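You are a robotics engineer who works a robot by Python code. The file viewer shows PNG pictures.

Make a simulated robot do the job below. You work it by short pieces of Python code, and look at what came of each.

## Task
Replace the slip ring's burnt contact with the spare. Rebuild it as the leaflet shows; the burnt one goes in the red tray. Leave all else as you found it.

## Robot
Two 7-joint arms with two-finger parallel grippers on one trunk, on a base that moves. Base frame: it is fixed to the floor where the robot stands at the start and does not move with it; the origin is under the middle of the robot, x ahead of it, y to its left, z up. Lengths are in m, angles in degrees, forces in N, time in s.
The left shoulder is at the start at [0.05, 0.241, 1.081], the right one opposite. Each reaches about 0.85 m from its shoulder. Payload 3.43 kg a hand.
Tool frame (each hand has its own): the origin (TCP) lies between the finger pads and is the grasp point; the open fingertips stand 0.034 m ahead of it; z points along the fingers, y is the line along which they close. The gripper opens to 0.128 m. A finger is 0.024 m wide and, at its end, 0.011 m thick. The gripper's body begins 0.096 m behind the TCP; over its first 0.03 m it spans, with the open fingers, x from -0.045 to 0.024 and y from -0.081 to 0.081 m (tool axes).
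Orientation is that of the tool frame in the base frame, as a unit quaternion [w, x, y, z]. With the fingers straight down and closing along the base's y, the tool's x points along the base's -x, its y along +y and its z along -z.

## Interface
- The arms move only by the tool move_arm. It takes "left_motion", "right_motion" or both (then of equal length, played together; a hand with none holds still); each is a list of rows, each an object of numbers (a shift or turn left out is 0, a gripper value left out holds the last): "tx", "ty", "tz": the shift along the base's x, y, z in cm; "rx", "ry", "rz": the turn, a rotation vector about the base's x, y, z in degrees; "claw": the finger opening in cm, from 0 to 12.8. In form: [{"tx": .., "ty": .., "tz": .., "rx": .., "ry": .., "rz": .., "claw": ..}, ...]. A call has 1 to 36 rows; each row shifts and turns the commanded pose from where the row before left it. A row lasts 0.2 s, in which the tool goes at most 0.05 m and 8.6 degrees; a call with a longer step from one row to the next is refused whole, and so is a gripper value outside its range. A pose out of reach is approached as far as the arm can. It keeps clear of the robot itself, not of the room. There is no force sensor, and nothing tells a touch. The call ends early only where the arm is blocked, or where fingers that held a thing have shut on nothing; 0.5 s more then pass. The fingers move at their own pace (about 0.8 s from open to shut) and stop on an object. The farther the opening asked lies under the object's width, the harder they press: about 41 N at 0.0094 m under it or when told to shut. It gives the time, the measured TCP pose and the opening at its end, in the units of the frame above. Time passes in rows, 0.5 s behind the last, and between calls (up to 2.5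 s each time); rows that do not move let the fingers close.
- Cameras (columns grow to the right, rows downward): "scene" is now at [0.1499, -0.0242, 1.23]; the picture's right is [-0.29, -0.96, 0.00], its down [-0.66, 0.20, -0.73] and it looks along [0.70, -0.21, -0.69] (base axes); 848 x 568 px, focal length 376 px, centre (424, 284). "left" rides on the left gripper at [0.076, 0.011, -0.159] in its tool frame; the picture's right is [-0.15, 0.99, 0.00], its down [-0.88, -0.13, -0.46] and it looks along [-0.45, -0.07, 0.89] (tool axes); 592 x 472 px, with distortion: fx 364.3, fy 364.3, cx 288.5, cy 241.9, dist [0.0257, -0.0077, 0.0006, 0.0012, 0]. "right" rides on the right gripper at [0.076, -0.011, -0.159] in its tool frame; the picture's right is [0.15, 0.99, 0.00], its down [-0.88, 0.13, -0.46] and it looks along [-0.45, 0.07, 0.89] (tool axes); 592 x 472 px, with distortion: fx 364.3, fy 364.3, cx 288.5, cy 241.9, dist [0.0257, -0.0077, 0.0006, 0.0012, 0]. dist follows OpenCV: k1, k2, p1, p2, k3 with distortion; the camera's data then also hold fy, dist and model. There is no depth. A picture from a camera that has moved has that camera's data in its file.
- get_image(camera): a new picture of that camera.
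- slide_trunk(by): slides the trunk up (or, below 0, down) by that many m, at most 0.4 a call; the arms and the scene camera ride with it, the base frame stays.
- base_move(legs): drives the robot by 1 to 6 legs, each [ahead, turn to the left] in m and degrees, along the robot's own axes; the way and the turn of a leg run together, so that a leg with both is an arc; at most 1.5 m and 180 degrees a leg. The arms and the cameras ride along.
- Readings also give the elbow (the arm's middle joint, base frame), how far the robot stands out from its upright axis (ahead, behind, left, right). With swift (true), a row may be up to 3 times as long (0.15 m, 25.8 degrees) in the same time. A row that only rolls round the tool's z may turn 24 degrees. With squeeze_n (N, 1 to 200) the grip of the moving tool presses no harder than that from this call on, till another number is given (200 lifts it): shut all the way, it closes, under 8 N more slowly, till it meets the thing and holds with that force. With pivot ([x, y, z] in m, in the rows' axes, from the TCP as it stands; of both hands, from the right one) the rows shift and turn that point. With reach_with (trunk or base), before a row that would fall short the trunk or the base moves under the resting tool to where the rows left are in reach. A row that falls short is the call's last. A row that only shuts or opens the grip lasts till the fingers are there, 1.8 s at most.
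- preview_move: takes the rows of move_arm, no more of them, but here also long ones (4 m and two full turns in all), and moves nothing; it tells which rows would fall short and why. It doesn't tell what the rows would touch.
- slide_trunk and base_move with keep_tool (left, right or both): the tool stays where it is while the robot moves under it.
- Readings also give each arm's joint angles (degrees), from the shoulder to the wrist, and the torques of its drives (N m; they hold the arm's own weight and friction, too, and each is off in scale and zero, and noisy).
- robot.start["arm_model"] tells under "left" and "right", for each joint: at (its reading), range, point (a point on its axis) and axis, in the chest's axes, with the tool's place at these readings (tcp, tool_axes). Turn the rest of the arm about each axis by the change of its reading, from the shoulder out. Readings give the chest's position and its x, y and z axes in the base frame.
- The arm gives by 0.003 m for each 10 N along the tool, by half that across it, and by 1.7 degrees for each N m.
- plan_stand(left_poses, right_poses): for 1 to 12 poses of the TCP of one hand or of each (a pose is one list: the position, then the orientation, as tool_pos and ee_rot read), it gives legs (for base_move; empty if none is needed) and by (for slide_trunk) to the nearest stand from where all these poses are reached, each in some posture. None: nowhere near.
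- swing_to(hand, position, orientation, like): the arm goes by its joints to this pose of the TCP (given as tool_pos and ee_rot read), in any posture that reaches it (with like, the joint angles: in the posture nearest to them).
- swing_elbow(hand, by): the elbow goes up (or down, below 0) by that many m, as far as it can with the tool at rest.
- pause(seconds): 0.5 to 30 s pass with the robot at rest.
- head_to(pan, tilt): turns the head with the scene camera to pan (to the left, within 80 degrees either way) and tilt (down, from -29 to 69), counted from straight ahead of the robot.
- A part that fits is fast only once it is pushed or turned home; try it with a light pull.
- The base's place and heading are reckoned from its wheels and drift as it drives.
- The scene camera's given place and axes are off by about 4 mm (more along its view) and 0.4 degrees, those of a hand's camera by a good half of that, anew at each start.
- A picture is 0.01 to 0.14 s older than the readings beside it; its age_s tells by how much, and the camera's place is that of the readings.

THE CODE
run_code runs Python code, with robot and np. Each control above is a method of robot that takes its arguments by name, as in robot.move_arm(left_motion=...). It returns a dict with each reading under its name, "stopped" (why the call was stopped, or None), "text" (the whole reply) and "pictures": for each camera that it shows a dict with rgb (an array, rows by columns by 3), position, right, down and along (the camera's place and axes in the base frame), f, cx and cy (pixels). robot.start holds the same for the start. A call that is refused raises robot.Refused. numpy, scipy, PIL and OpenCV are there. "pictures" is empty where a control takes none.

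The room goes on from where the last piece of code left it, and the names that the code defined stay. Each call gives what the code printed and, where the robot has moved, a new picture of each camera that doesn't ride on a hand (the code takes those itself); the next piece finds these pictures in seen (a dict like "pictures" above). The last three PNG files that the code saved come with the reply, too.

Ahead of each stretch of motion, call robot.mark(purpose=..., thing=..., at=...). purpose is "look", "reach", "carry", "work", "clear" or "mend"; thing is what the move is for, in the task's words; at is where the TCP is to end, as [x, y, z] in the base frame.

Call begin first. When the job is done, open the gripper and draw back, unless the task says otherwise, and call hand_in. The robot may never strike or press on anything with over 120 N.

Request:
begin()

```text
The code runs in /workdir/runs/start0.
time_s: 0.0
left_tool_pos: [0.4395, -0.025, 1.0048]
left_ee_rot: [0.0, -0.001, 1.0, 0.0]
left_gripper_width: 0.1281
left_joint angles: [99.7, 4.2, -72.8, 78.2, 96.2, -109.3, 76.7]
left_joint torques: [12.82, 1.19, 5.81, -0.39, 0.06, -0.07, 0.11]
left_elbow: [0.3524, 0.2436, 1.1371]
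right_tool_pos: [0.3446, -0.3741, 1.0226]
right_ee_rot: [0.0, 0.001, 1.0, 0.0]
right_gripper_width: 0.1279
right_joint angles: [118.3, 76.6, -86.7, 113.4, -70.4, 115.2, -138.6]
right_joint torques: [7.66, -3.61, 5.03, -1.59, -0.07, -0.06, 0.01]
right_elbow: [0.131, -0.5359, 1.1263]
trunk travel left (down, up): [-0.252, 0.149]
robot x, y, heading: [0.0008, 0.0033, -0.2]
stands out: [0.485, 0.28, 0.309, 0.6]
chest position: [-0.0003, 0.0008, 1.0805]
chest axes: [[1.0, 0.0, 0.0], [0.0, 1.0, 0.0], [0.0, 0.0, 1.0]]
head pan, tilt: [-16.8, 43.3]
at 0 s; pictures: scene
```

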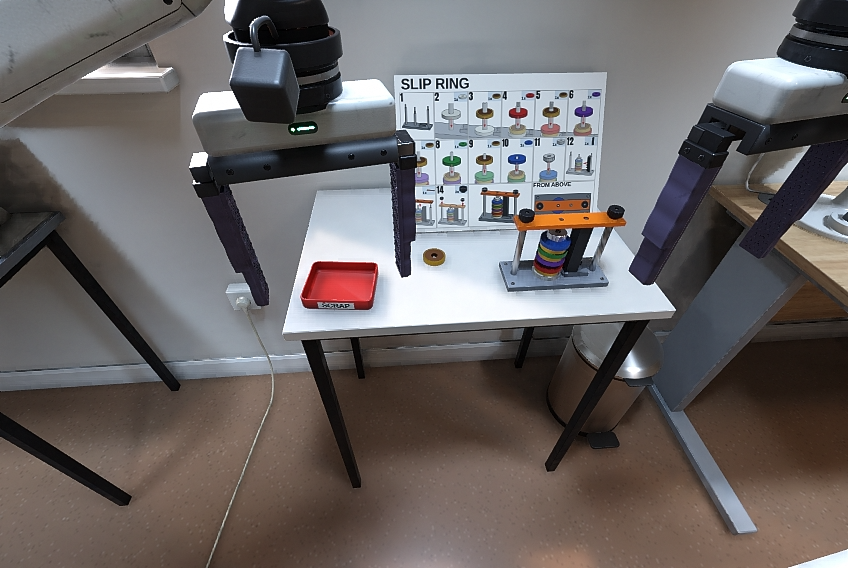

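```python
from PIL import Image
import cv2, json
print(robot.start.keys())
print(robot.start['arm_model'])
def save(im,name,scale=1):
    I=Image.fromarray(im)
    if scale!=1: I=I.resize((int(I.width*scale),int(I.height*scale)),Image.LANCZOS)
    I.save(name)
P={}
for c in ['scene','left','right']:
    r=robot.get_image(camera=c)
    p=r['pictures'][c]; P[c]=p
    print(c,{k:v for k,v in p.items() if k!='rgb'})
save(P['scene']['rgb'][60:320,380:660],'s.png',4)
save(P['left']['rgb'],'l.png',2)
save(P['right']['rgb'],'r.png',2)
```

```text
dict_keys(['stopped', 'text', 'time_s', 'left_tool_pos', 'left_ee_rot', 'left_gripper_width', 'left_joint angles', 'left_joint torques', 'left_elbow', 'right_tool_pos', 'right_ee_rot', 'right_gripper_width', 'right_joint angles', 'right_joint torques', 'right_elbow', 'trunk travel left (down, up)', 'robot x, y, heading', 'stands out', 'chest position', 'chest axes', 'head pan, tilt', 'pictures', 'arm_model'])
{'left': {'at': [99.66, 4.15, -72.82, 78.25, 96.23, -109.31, 76.73], 'range': [[-66.0, 170.0], [-23.0, 147.0], [-147.0, 147.0], [2.0, 144.0], [-164.0, 164.0], [-115.0, 115.0], [-172.0, 172.0]], 'point': [[0.05, 0.1768, 0.0], [0.05, 0.2412, 0.0], [0.1414, 0.2479, 0.0156], [0.3552, 0.2446, 0.0579], [0.3953, 0.1617, 0.0917], [0.4399, -0.0256, 0.1591], [0.4399, -0.0256, 0.1041]], 'axis': [[0.0, -1.0, 0.0], [-0.1677, 0.0, 0.9858], [-0.9832, -0.0724, -0.1673], [0.1813, -0.2946, -0.9382], [-0.2186, 0.9181, -0.3306], [-0.9728, -0.2315, 0.0003], [0.0004, -0.0001, 1.0]], 'slides': [False, False, False, False, False, False, False], 'tcp': [0.4398, -0.0256, -0.0769], 'tool_axes': [[-1.0, -0.0019, 0.0004], [-0.0019, 1.0, 0.0001], [-0.0004, 0.0001, -1.0]]}, 'right': {'at': [118.34, 76.59, -86.73, 113.42, -70.37, 115.16, -138.55], 'range': [[-66.0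, 170.0], [-23.0, 147.0], [-147.0, 147.0], [2.0, 144.0], [-164.0, 164.0], [-115.0, 115.0], [-172.0, 172.0]], 'point': [[0.05, -0.1767, 0.0], [0.05, -0.2411, 0.0], [0.069, -0.3316, 0.0102], [0.1298, -0.5381, 0.0443], [0.2053, -0.4966, 0.0913], [0.3437, -0.3744, 0.178], [0.3437, -0.3744, 0.123]], 'axis': [[0.0, -1.0, 0.0], [0.4747, 0.0, -0.8802], [0.2041, -0.9727, 0.1101], [-0.5227, -0.0132, 0.8524], [0.6784, 0.5991, 0.4253], [-0.6619, 0.7496, -0.0001], [0.0001, 0.0, -1.0]], 'slides': [False, False, False, False, False, False, False], 'tcp': [0.3437, -0.3743, -0.058], 'tool_axes': [[-1.0, 0.0, -0.0001], [0.0, 1.0, 0.0], [0.0001, 0.0, -1.0]]}}
scene {'position': array([ 0.1499, -0.0242,  1.23  ]), 'right': array([-0.2895, -0.9572,  0.    ]), 'down': array([-0.6569,  0.1987, -0.7274]), 'along': array([ 0.6962, -0.2106, -0.6863]), 'f': 376.4, 'cx': 424.0, 'cy': 284.0, 'age_s': 0.136}
left {'position': array([ 0.3638, -0.0138,  1.1641]), 'right': array([1.451e-01, 9.894e-01, 2.000e-04]), 'down': array([ 0.8808, -0.1292,  0.4556]), 'along': array([ 0.4508, -0.0659, -0.8902]), 'f': 364.3, 'cx': 288.5, 'cy': 241.9, 'fy': 364.3, 'dist': array([ 0.0257, -0.0077,  0.0006,  0.0012,  0.    ]), 'model': 'radial', 'age_s': 0.107}
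right {'position': array([ 0.2658, -0.3856,  1.1826]), 'right': array([-1.456e-01,  9.893e-01, -3.000e-04]), 'down': array([0.8808, 0.1298, 0.4553]), 'along': array([ 0.4505,  0.066 , -0.8903]), 'f': 364.3, 'cx': 288.5, 'cy': 241.9, 'fy': 364.3, 'dist': array([ 0.0257, -0.0077,  0.0006,  0.0012,  0.    ]), 'model': 'radial', 'age_s': 0.126}
at 0 s; pictures: s.png, l.png, r.png
```

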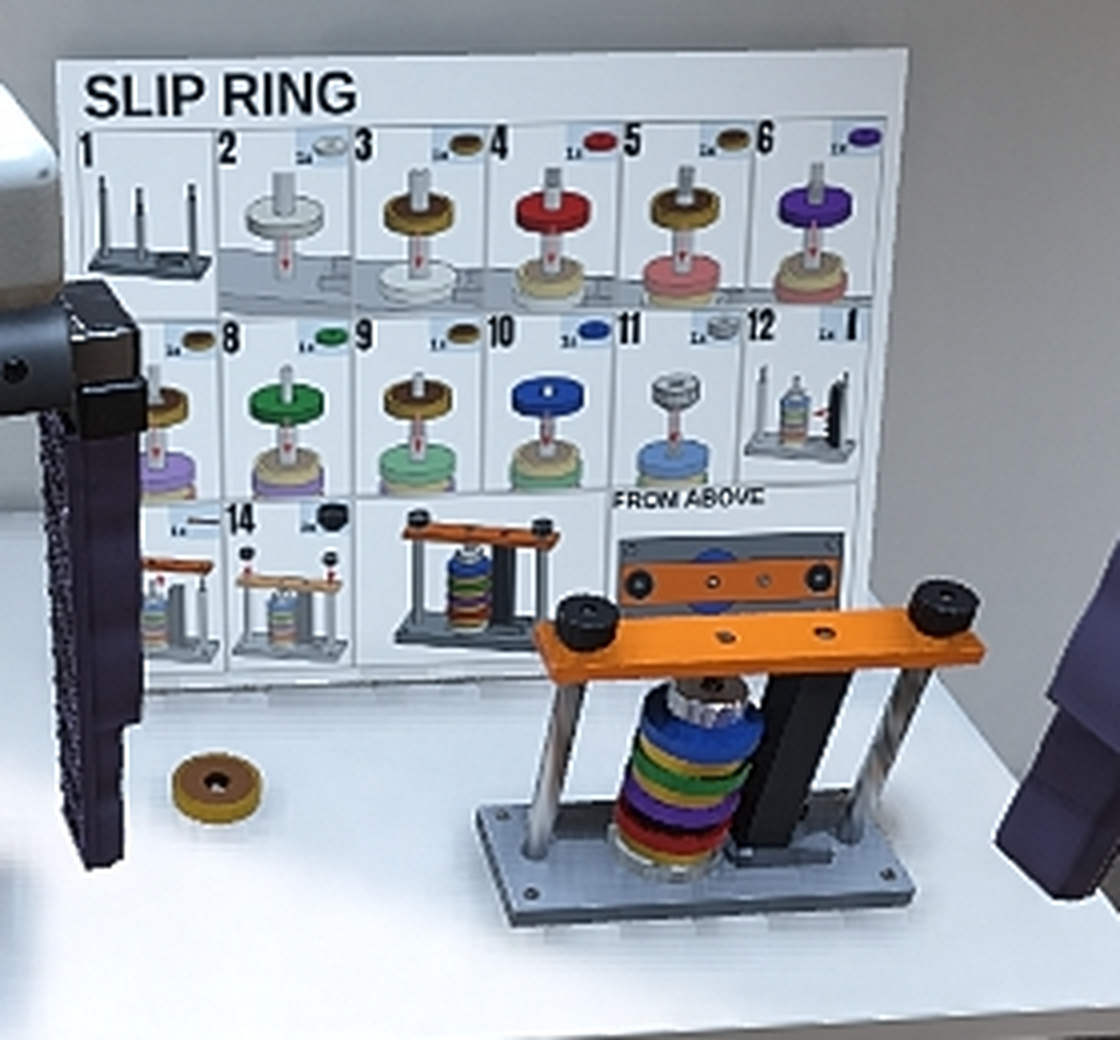

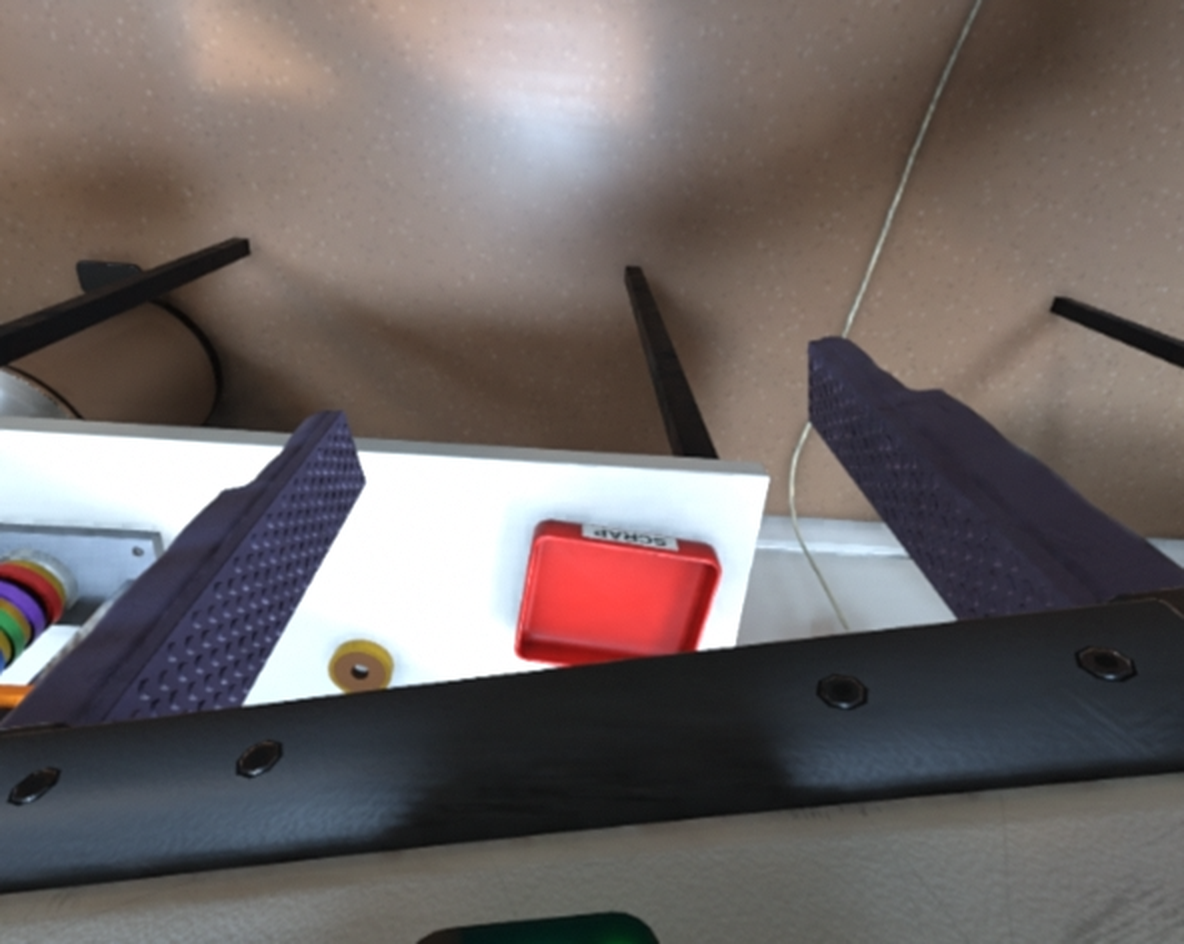

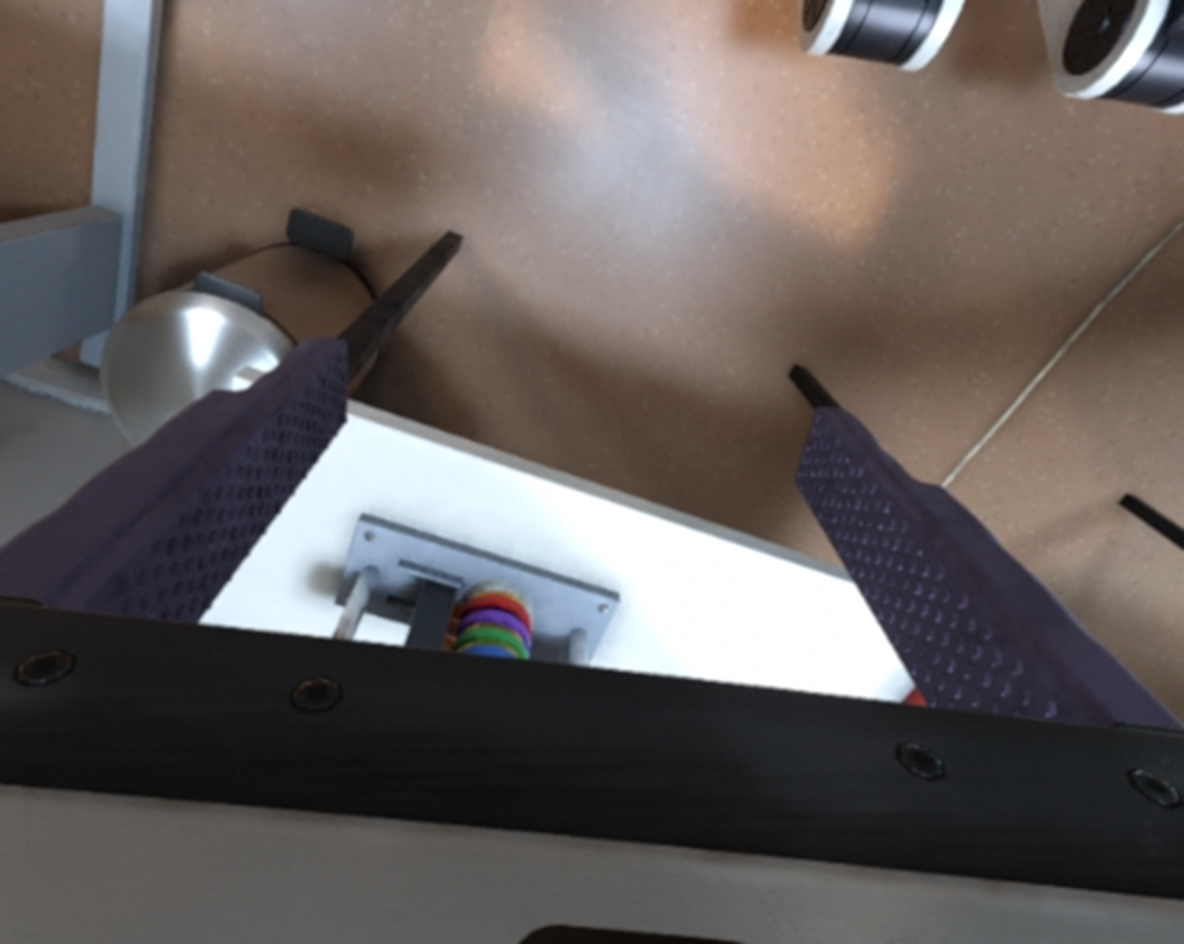

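```python
def ray(p,u,v):
    if 'dist' in p:
        K=np.array([[p['f'],0,p['cx']],[0,p['fy'],p['cy']],[0,0,1]])
        x,y=cv2.undistortPoints(np.array([[[u,v]]],float),K,np.array(p['dist']))[0,0]
    else: x,y=(u-p['cx'])/p['f'],(v-p['cy'])/p['f']
    d=np.array(p['right'])*x+np.array(p['down'])*y+np.array(p['along'])
    return np.array(p['position']),d/np.linalg.norm(d)
def onz(p,u,v,z):
    o,d=ray(p,u,v); return o+d*(z-o[2])/d[2]
def proj(p,X):
    X=np.atleast_2d(X)-p['position']
    x=X@p['right']/(X@p['along']); y=X@p['down']/(X@p['along'])
    if 'dist' in p:
        k1,k2,p1,p2,k3=p['dist']; r2=x*x+y*y; s=1+k1*r2+k2*r2*r2
        x,y=x*s+2*p1*x*y+p2*(r2+2*x*x),y*s+p1*(r2+2*y*y)+2*p2*x*y
    return np.stack([p['cx']+p['f']*x,p['cy']+p['f']*y],-1).squeeze()
def tri(obs):
    A=np.zeros((3,3));b=np.zeros(3)
    for p,u,v in obs:
        o,d=ray(p,u,v);M=np.eye(3)-np.outer(d,d);A+=M;b+=M@o
    X=np.linalg.solve(A,b)
    return X,[np.round(proj(p,X)-[u,v],1) for p,u,v in obs]
np.set_printoptions(precision=4,suppress=True)
S,L,R=P['scene'],P['left'],P['right']
print('spare',tri([(S,380+217/4,60+780/4),(L,180,336)]))
print('corner',tri([(S,283,333),(L,384,238)]))
print('plate holeL',tri([(S,380+531/4,60+893/4),(L,69,275.5),(R,301.5,304)]))
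print('plate holeR',tri([(S,380+887/4,60+874/4),(R,185,268)]))
def avg(c,n=8):
    ims=[]
    for i in range(n):
        p=robot.get_image(camera=c)['pictures'][c]; ims.append(p['rgb'].astype(float))
    p=dict(p); p['rgb']=np.clip(np.mean(ims,0),0,255).astype(np.uint8); print('sd',np.std(ims,0).mean())
    return p
S=avg('scene',4)
save(S['rgb'][195:300,490:635],'s.png',8)
save(S['rgb'][70:235,390:615],'s2.png',6)
save(S['rgb'],'s3.png',2)
```

```text
spare (array([ 0.6729, -0.204 ,  0.7855]), [array([ 0.8, -0.8]), array([ 1.3, -1.1])])
corner (array([0.5783, 0.0762, 0.7642]), [array([ 2.2, -0.2]), array([ 2.7, -0.1])])
plate holeL (array([ 0.5705, -0.3215,  0.7699]), [array([2.6, 0.4]), array([ 2.8, -0.2]), array([0.8, 1.5])])
plate holeR (array([ 0.5425, -0.4866,  0.7598]), [array([0.8, 1.3]), array([0.2, 2. ])])
sd 0.6288359632248313
at 0 s; pictures: s.png, s2.png, s3.png
```

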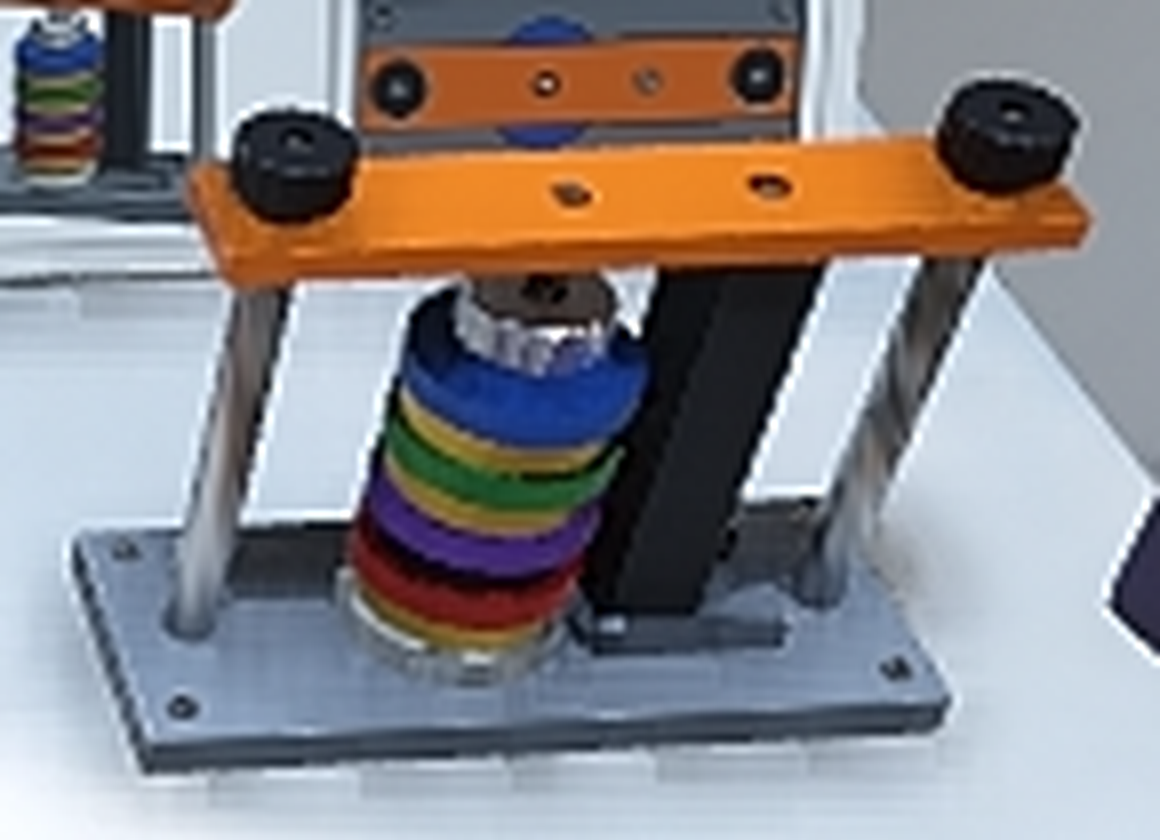

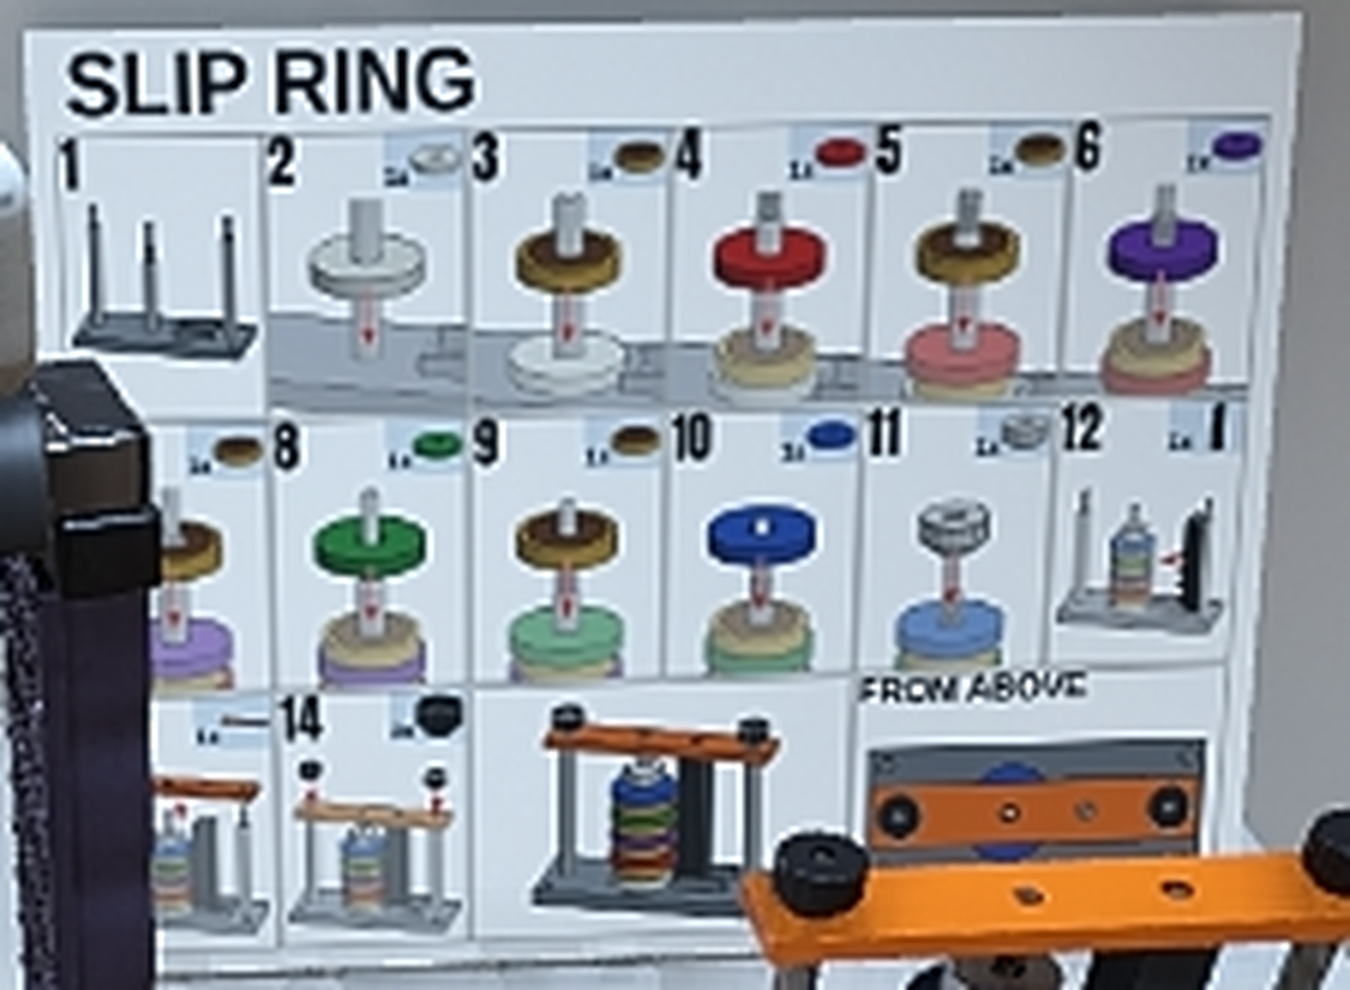

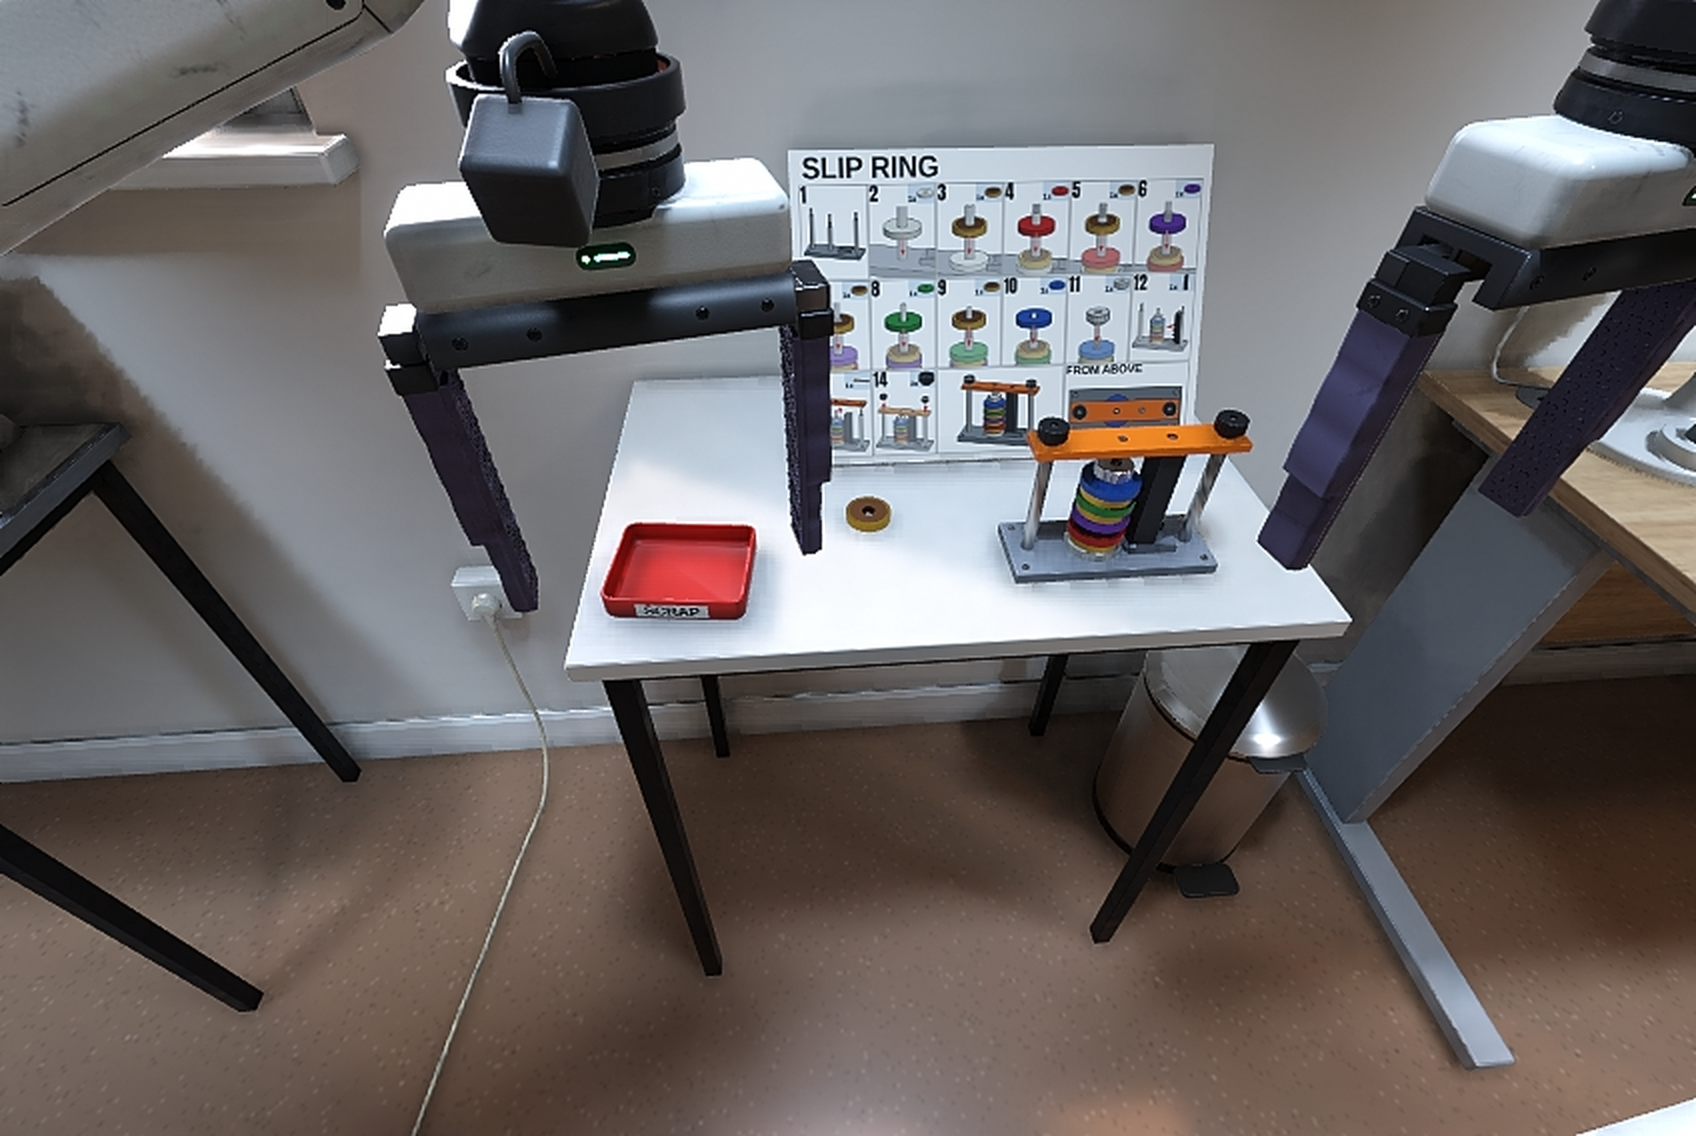

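```python
for zt in [0.75,0.76]:
    print('zt',zt)
    for n,(u,v) in dict(FL=(283,333),FR=(675,310),BL=(317,191),leafBR=(597,227),leafB=(420,232),spare=(434,259),tray=(340,290),plFL=(490+142/8,195+772/8),plFR=(490+945/8,195+725/8)).items():
        print(n,onz(S,u,v,zt))
    for n,(u,v) in dict(postL=(190,625),postR=(818,592),hFL=(182,707),hFR=(896,667),hBL=(125,548),hBR=(805,512),plFL=(142,742),plFR=(948,698),plBL=(75,533)).items():
        print(n,onz(S,490+u/8,195+v/8,zt+.012))
    for h in [.14,.15,.16,.17]:
        print(h,[onz(S,490+u/8,195+v/8,zt+h) for u,v in [(297,138),(1013,110),(571,194),(768,186)]])
```

```text
zt 0.75
FL [0.5919 0.0826 0.75  ]
FR [ 0.4482 -0.5685  0.75  ]
BL [ 1.0413 -0.0124  0.75  ]
leafBR [ 0.7019 -0.5913  0.75  ]
leafB [ 0.7972 -0.2109  0.75  ]
spare [ 0.7007 -0.2117  0.75  ]
tray [ 0.666  -0.0199  0.75  ]
plFL [ 0.5737 -0.3116  0.75  ]
plFR [ 0.534  -0.4962  0.75  ]
postL [ 0.6044 -0.3369  0.762 ]
postR [ 0.5721 -0.4844  0.762 ]
hFL [ 0.5796 -0.3225  0.762 ]
hFR [ 0.5442 -0.4858  0.762 ]
hBL [ 0.6342 -0.3347  0.762 ]
hBR [ 0.5986 -0.4992  0.762 ]
plFL [ 0.5718 -0.3087  0.762 ]
plFR [ 0.5318 -0.4907  0.762 ]
plBL [ 0.6428 -0.3256  0.762 ]
0.14 [array([ 0.6106, -0.3413,  0.89  ]), array([ 0.577 , -0.4895,  0.89  ]), array([ 0.5762, -0.3842,  0.89  ]), array([ 0.5672, -0.4238,  0.89  ])]
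0.15 [array([ 0.5971, -0.332 ,  0.9   ]), array([ 0.5644, -0.4758,  0.9   ]), array([ 0.5636, -0.3736,  0.9   ]), array([ 0.5549, -0.4121,  0.9   ])]
0.16 [array([ 0.5835, -0.3226,  0.91  ]), array([ 0.5518, -0.4621,  0.91  ]), array([ 0.5511, -0.363 ,  0.91  ]), array([ 0.5426, -0.4003,  0.91  ])]
0.17 [array([ 0.57  , -0.3133,  0.92  ]), array([ 0.5393, -0.4484,  0.92  ]), array([ 0.5386, -0.3524,  0.92  ]), array([ 0.5304, -0.3885,  0.92  ])]
zt 0.76
FL [0.5827 0.0804 0.76  ]
FR [ 0.442  -0.5571  0.76  ]
BL [ 1.0228 -0.0127  0.76  ]
leafBR [ 0.6904 -0.5794  0.76  ]
leafB [ 0.7837 -0.207   0.76  ]
spare [ 0.6893 -0.2078  0.76  ]
tray [ 0.6552 -0.02    0.76  ]
plFL [ 0.5648 -0.3056  0.76  ]
plFR [ 0.526  -0.4864  0.76  ]
postL [ 0.5947 -0.3303  0.772 ]
postR [ 0.5631 -0.4746  0.772 ]
hFL [ 0.5704 -0.3161  0.772 ]
hFR [ 0.5358 -0.476   0.772 ]
hBL [ 0.6238 -0.328   0.772 ]
hBR [ 0.589  -0.4891  0.772 ]
plFL [ 0.5628 -0.3026  0.772 ]
plFR [ 0.5237 -0.4807  0.772 ]
plBL [ 0.6323 -0.3191  0.772 ]
0.14 [array([ 0.5971, -0.332 ,  0.9   ]), array([ 0.5644, -0.4758,  0.9   ]), array([ 0.5636, -0.3736,  0.9   ]), array([ 0.5549, -0.4121,  0.9   ])]
0.15 [array([ 0.5835, -0.3226,  0.91  ]), array([ 0.5518, -0.4621,  0.91  ]), array([ 0.5511, -0.363 ,  0.91  ]), array([ 0.5426, -0.4003,  0.91  ])]
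0.16 [array([ 0.57  , -0.3133,  0.92  ]), array([ 0.5393, -0.4484,  0.92  ]), array([ 0.5386, -0.3524,  0.92  ]), array([ 0.5304, -0.3885,  0.92  ])]
0.17 [array([ 0.5564, -0.304 ,  0.93  ]), array([ 0.5267, -0.4347,  0.93  ]), array([ 0.526 , -0.3418,  0.93  ]), array([ 0.5181, -0.3768,  0.93  ])]
at 0 s; pictures: none, as the robot has not moved
```

```python
S0=S
def show(r):
    global last
    last=r
    for k in ['stopped','time_s','right_tool_pos','right_ee_rot','right_gripper_width','right_joint angles','right_joint torques','right_elbow','chest position']:
        print(k,r.get(k))
robot.mark(purpose='reach',thing='slip ring',at=[0.43,-0.455,1.02])
r=robot.base_move(legs=[[0.18,-12]])
print(r['text'])
robot.mark(purpose='look',thing='slip ring and leaflet',at=list(r['right_tool_pos']))
r=robot.head_to(pan=-25,tilt=45)
show(r)
S=avg('scene',4); print({k:v for k,v in S.items() if k!='rgb'})
save(S['rgb'],'s3.png',2)
R=avg('right',2); L=avg('left',2)
save(R['rgb'],'r.png',2);save(L['rgb'],'l.png',2)
```

```text
time_s: 2.0
left_tool_pos: [0.606, -0.1338, 1.0041]
left_ee_rot: [0.0, 0.102, 0.995, -0.001]
left_gripper_width: 0.1281
left_joint angles: [99.7, 4.1, -72.8, 78.2, 96.2, -109.3, 76.7]
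left_joint torques: [12.46, 1.69, 5.51, -0.18, 0.01, -0.06, 0.06]
left_elbow: [0.578, 0.1481, 1.138]
right_tool_pos: [0.4401, -0.4549, 1.0222]
right_ee_rot: [0.0, 0.103, 0.995, 0.0]
right_gripper_width: 0.1279
right_joint angles: [118.3, 76.5, -86.7, 113.4, -70.4, 115.2, -138.5]
right_joint torques: [7.68, -3.2, 4.95, -1.48, -0.08, -0.07, 0.0]
right_elbow: [0.2003, -0.5703, 1.1259]
trunk travel left (down, up): [-0.252, 0.149]
robot x, y, heading: [0.1792, -0.0179, -11.7]
stands out: [0.485, 0.28, 0.309, 0.6]
chest position: [0.1805, -0.0184, 1.0805]
chest axes: [[0.9789, -0.2043, 0.0], [0.2043, 0.9789, 0.0], [0.0, 0.0, 1.0]]
head pan, tilt: [-16.8, 43.3]
stopped None
time_s 3.1
right_tool_pos [0.4403, -0.4551, 1.0222]
right_ee_rot [0.0, 0.103, 0.995, 0.0]
right_gripper_width 0.1279
right_joint angles [118.3, 76.5, -86.7, 113.4, -70.4, 115.2, -138.5]
right_joint torques [7.88, -3.67, 5.05, -1.76, -0.05, -0.07, 0.0]
right_elbow [0.2003, -0.5703, 1.1259]
chest position [0.1808, -0.0185, 1.0805]
sd 0.6205593309306726
{'position': array([ 0.3151, -0.0817,  1.2276]), 'right': array([-0.5984, -0.8012,  0.    ]), 'down': array([-0.5667,  0.4233, -0.7069]), 'along': array([ 0.5663, -0.423 , -0.7073]), 'f': 376.4, 'cx': 424.0, 'cy': 284.0, 'age_s': 0.108}
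sd 2.284104682012521
sd 3.042719427584364
at 3 s; pictures: scene, s3.png, r.png, l.png
```

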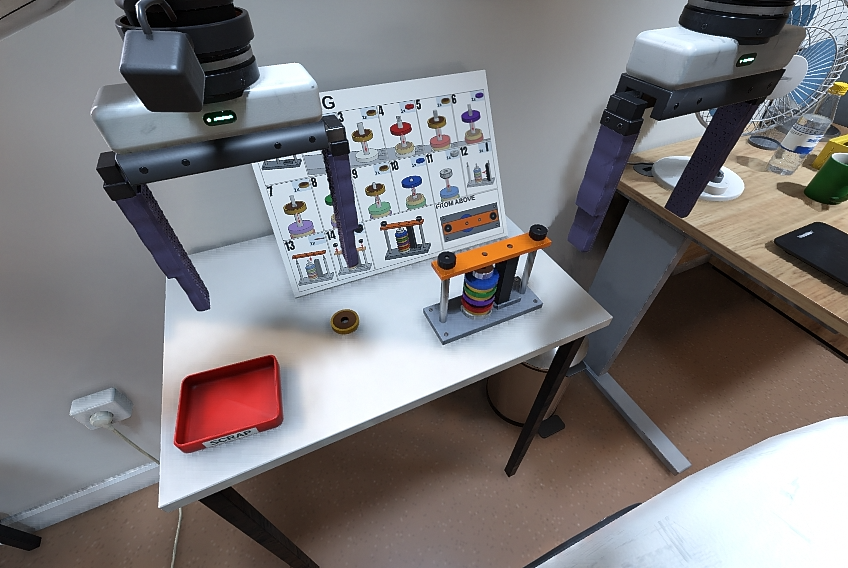

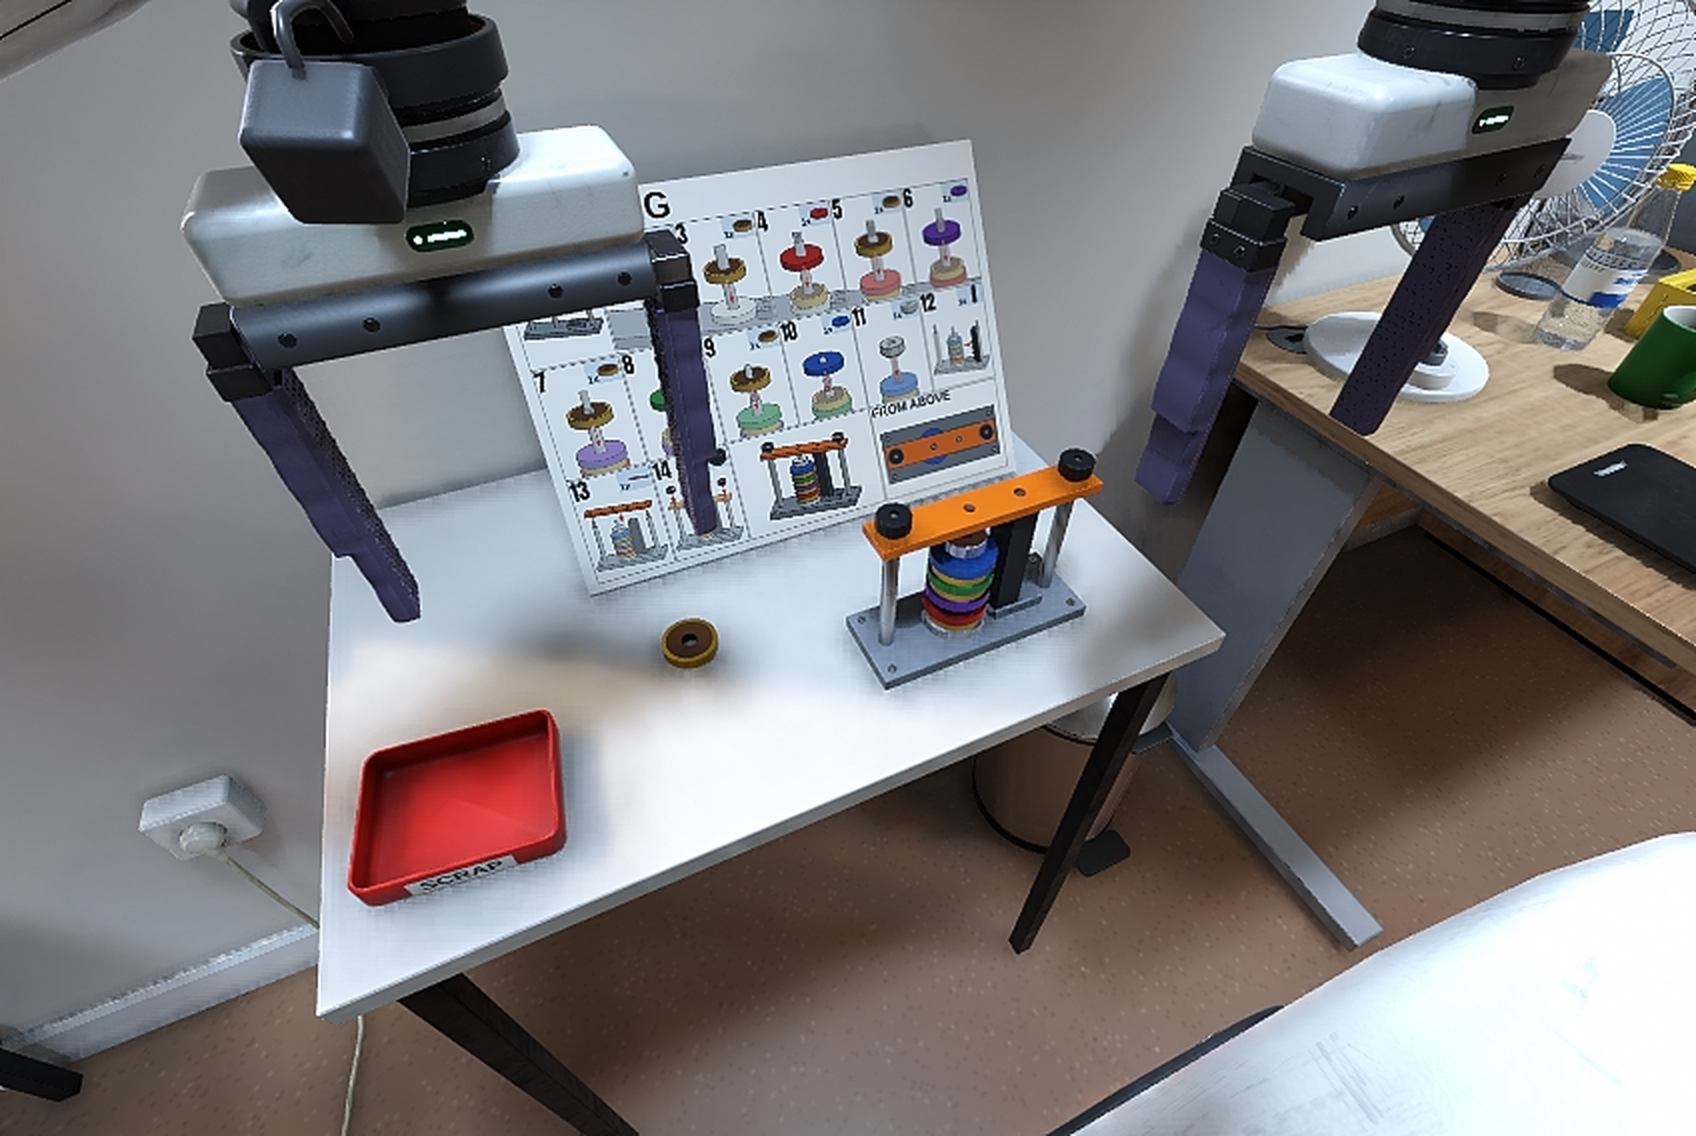

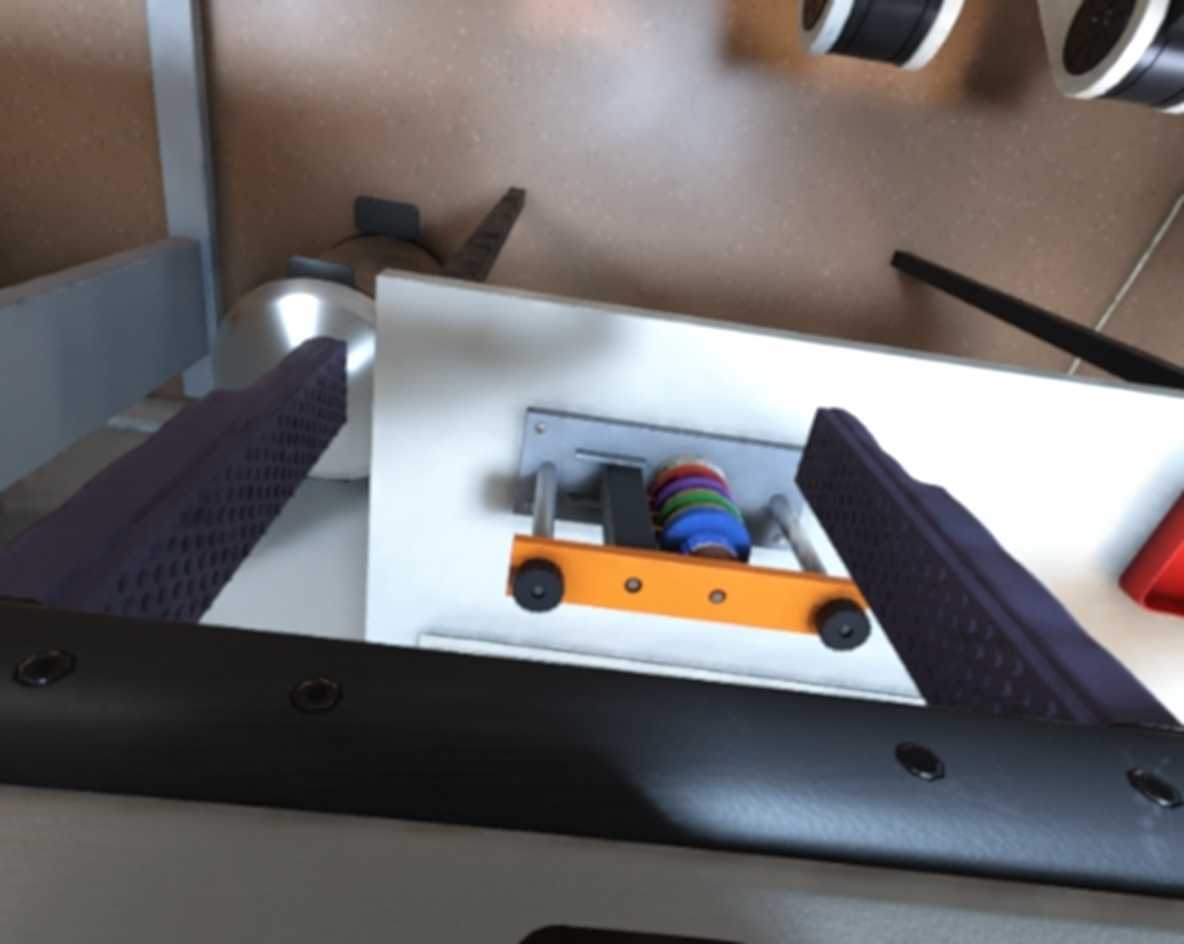

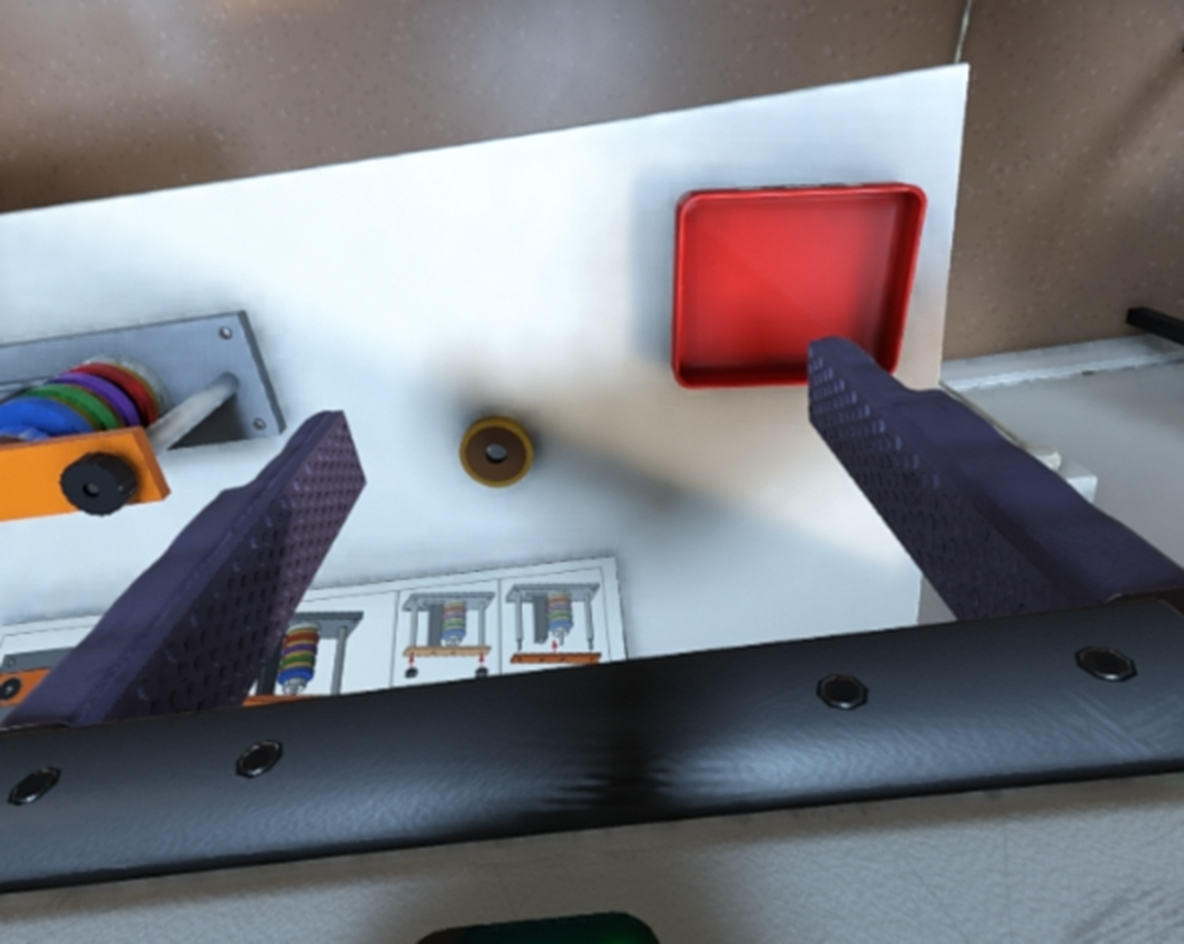

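```python
S1,R1,L1=S,R,L
from PIL import ImageDraw
def crop(p,u0,v0,u1,v1,name,sc=6,pts=None,gam=1.0,grid=10):
    im=p['rgb'][v0:v1,u0:u1]
    if gam!=1: im=(255*(im/255.)**gam).astype(np.uint8)
    I=Image.fromarray(im).resize(((u1-u0)*sc,(v1-v0)*sc),Image.BICUBIC); D=ImageDraw.Draw(I)
    for u in range((u0//grid+1)*grid,u1,grid):
        x=(u-u0+.5)*sc; D.line([x,0,x,8],fill=(255,0,255)); D.text((x+2,8),str(u),fill=(255,0,255))
    for v in range((v0//grid+1)*grid,v1,grid):
        y=(v-v0+.5)*sc; D.line([0,y,8,y],fill=(255,0,255)); D.text((10,y-4),str(v),fill=(255,0,255))
    if pts is not None:
        for u,v in np.atleast_2d(pts):
            x,y=(u-u0+.5)*sc,(v-v0+.5)*sc; D.ellipse([x-1.2,y-1.2,x+1.2,y+1.2],fill=(0,255,0))
    I.save(name)
print('knobL',tri([(S1,446.7,257.3),(R1,422.8,315),(L1,45.3,244.8)]))
print('knobL',tri([(R1,422.8,315),(L1,45.3,244.8)]))
print('knobR',tri([(S1,538.7,229.3),(R1,268.5,294.8)]))
print('shaft',tri([(S1,484.7,254),(R1,358.3,298.3)]))
print('pin',tri([(S1,510,246),(R1,316.3,292.2)]))
print('hFL',tri([(S1,445.7,334.2),(L1,112.5,166)]))
print('hBL',tri([(S1,432.7,311.5),(L1,129.3,211.5)]))
print('hFR',tri([(S1,535,301),(R1,270,213.5)]))
print('spare',tri([(S1,344.5,319.5),(L1,248,227)]))
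print('cornerFL',tri([(S1,158,507.5),(L1,484,31.5)]))
print('cornerFR',tri([(S1,612.5,318),(R1,188,137)]))
crop(S1,410,215,560,350,'s.png',8,gam=.7)
crop(R1,245,190,445,335,'r.png',6,gam=.7)
crop(L1,130,270,330,355,'l.png',7)
```

```text
knobL (array([ 0.5963, -0.3341,  0.9011]), [array([ 3. , -0.1]), array([1.1, 2.7]), array([ 4.5, -1.4])])
knobL (array([ 0.5944, -0.3361,  0.902 ]), [array([-0.5,  1.8]), array([ 0.2, -2.2])])
knobR (array([ 0.5691, -0.482 ,  0.8942]), [array([1. , 1.4]), array([0.2, 2.6])])
shaft (array([ 0.5874, -0.3933,  0.8805]), [array([0.7, 1.1]), array([0.2, 1.8])])
pin (array([ 0.5785, -0.4353,  0.8798]), [array([0.8, 1.3]), array([0.2, 2.2])])
hFL (array([ 0.569 , -0.3137,  0.7832]), [array([ 1.3, -1.4]), array([ 2.5, -1.3])])
hBL (array([ 0.6224, -0.3307,  0.773 ]), [array([ 1.1, -1.3]), array([ 2.2, -1.2])])
hFR (array([ 0.5405, -0.4839,  0.7623]), [array([1.5, 1.6]), array([0.4, 2.8])])
spare (array([ 0.685 , -0.2081,  0.7804]), [array([ 1.4, -1.1]), array([ 2.2, -0.9])])
cornerFL (array([0.5819, 0.0771, 0.7645]), [array([ 3.6, -0.9]), array([ 4. , -0.6])])
cornerFR (array([ 0.4457, -0.5728,  0.7457]), [array([2.2, 1.5]), array([1. , 3.4])])
at 3 s; pictures: s.png, r.png, l.png
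```

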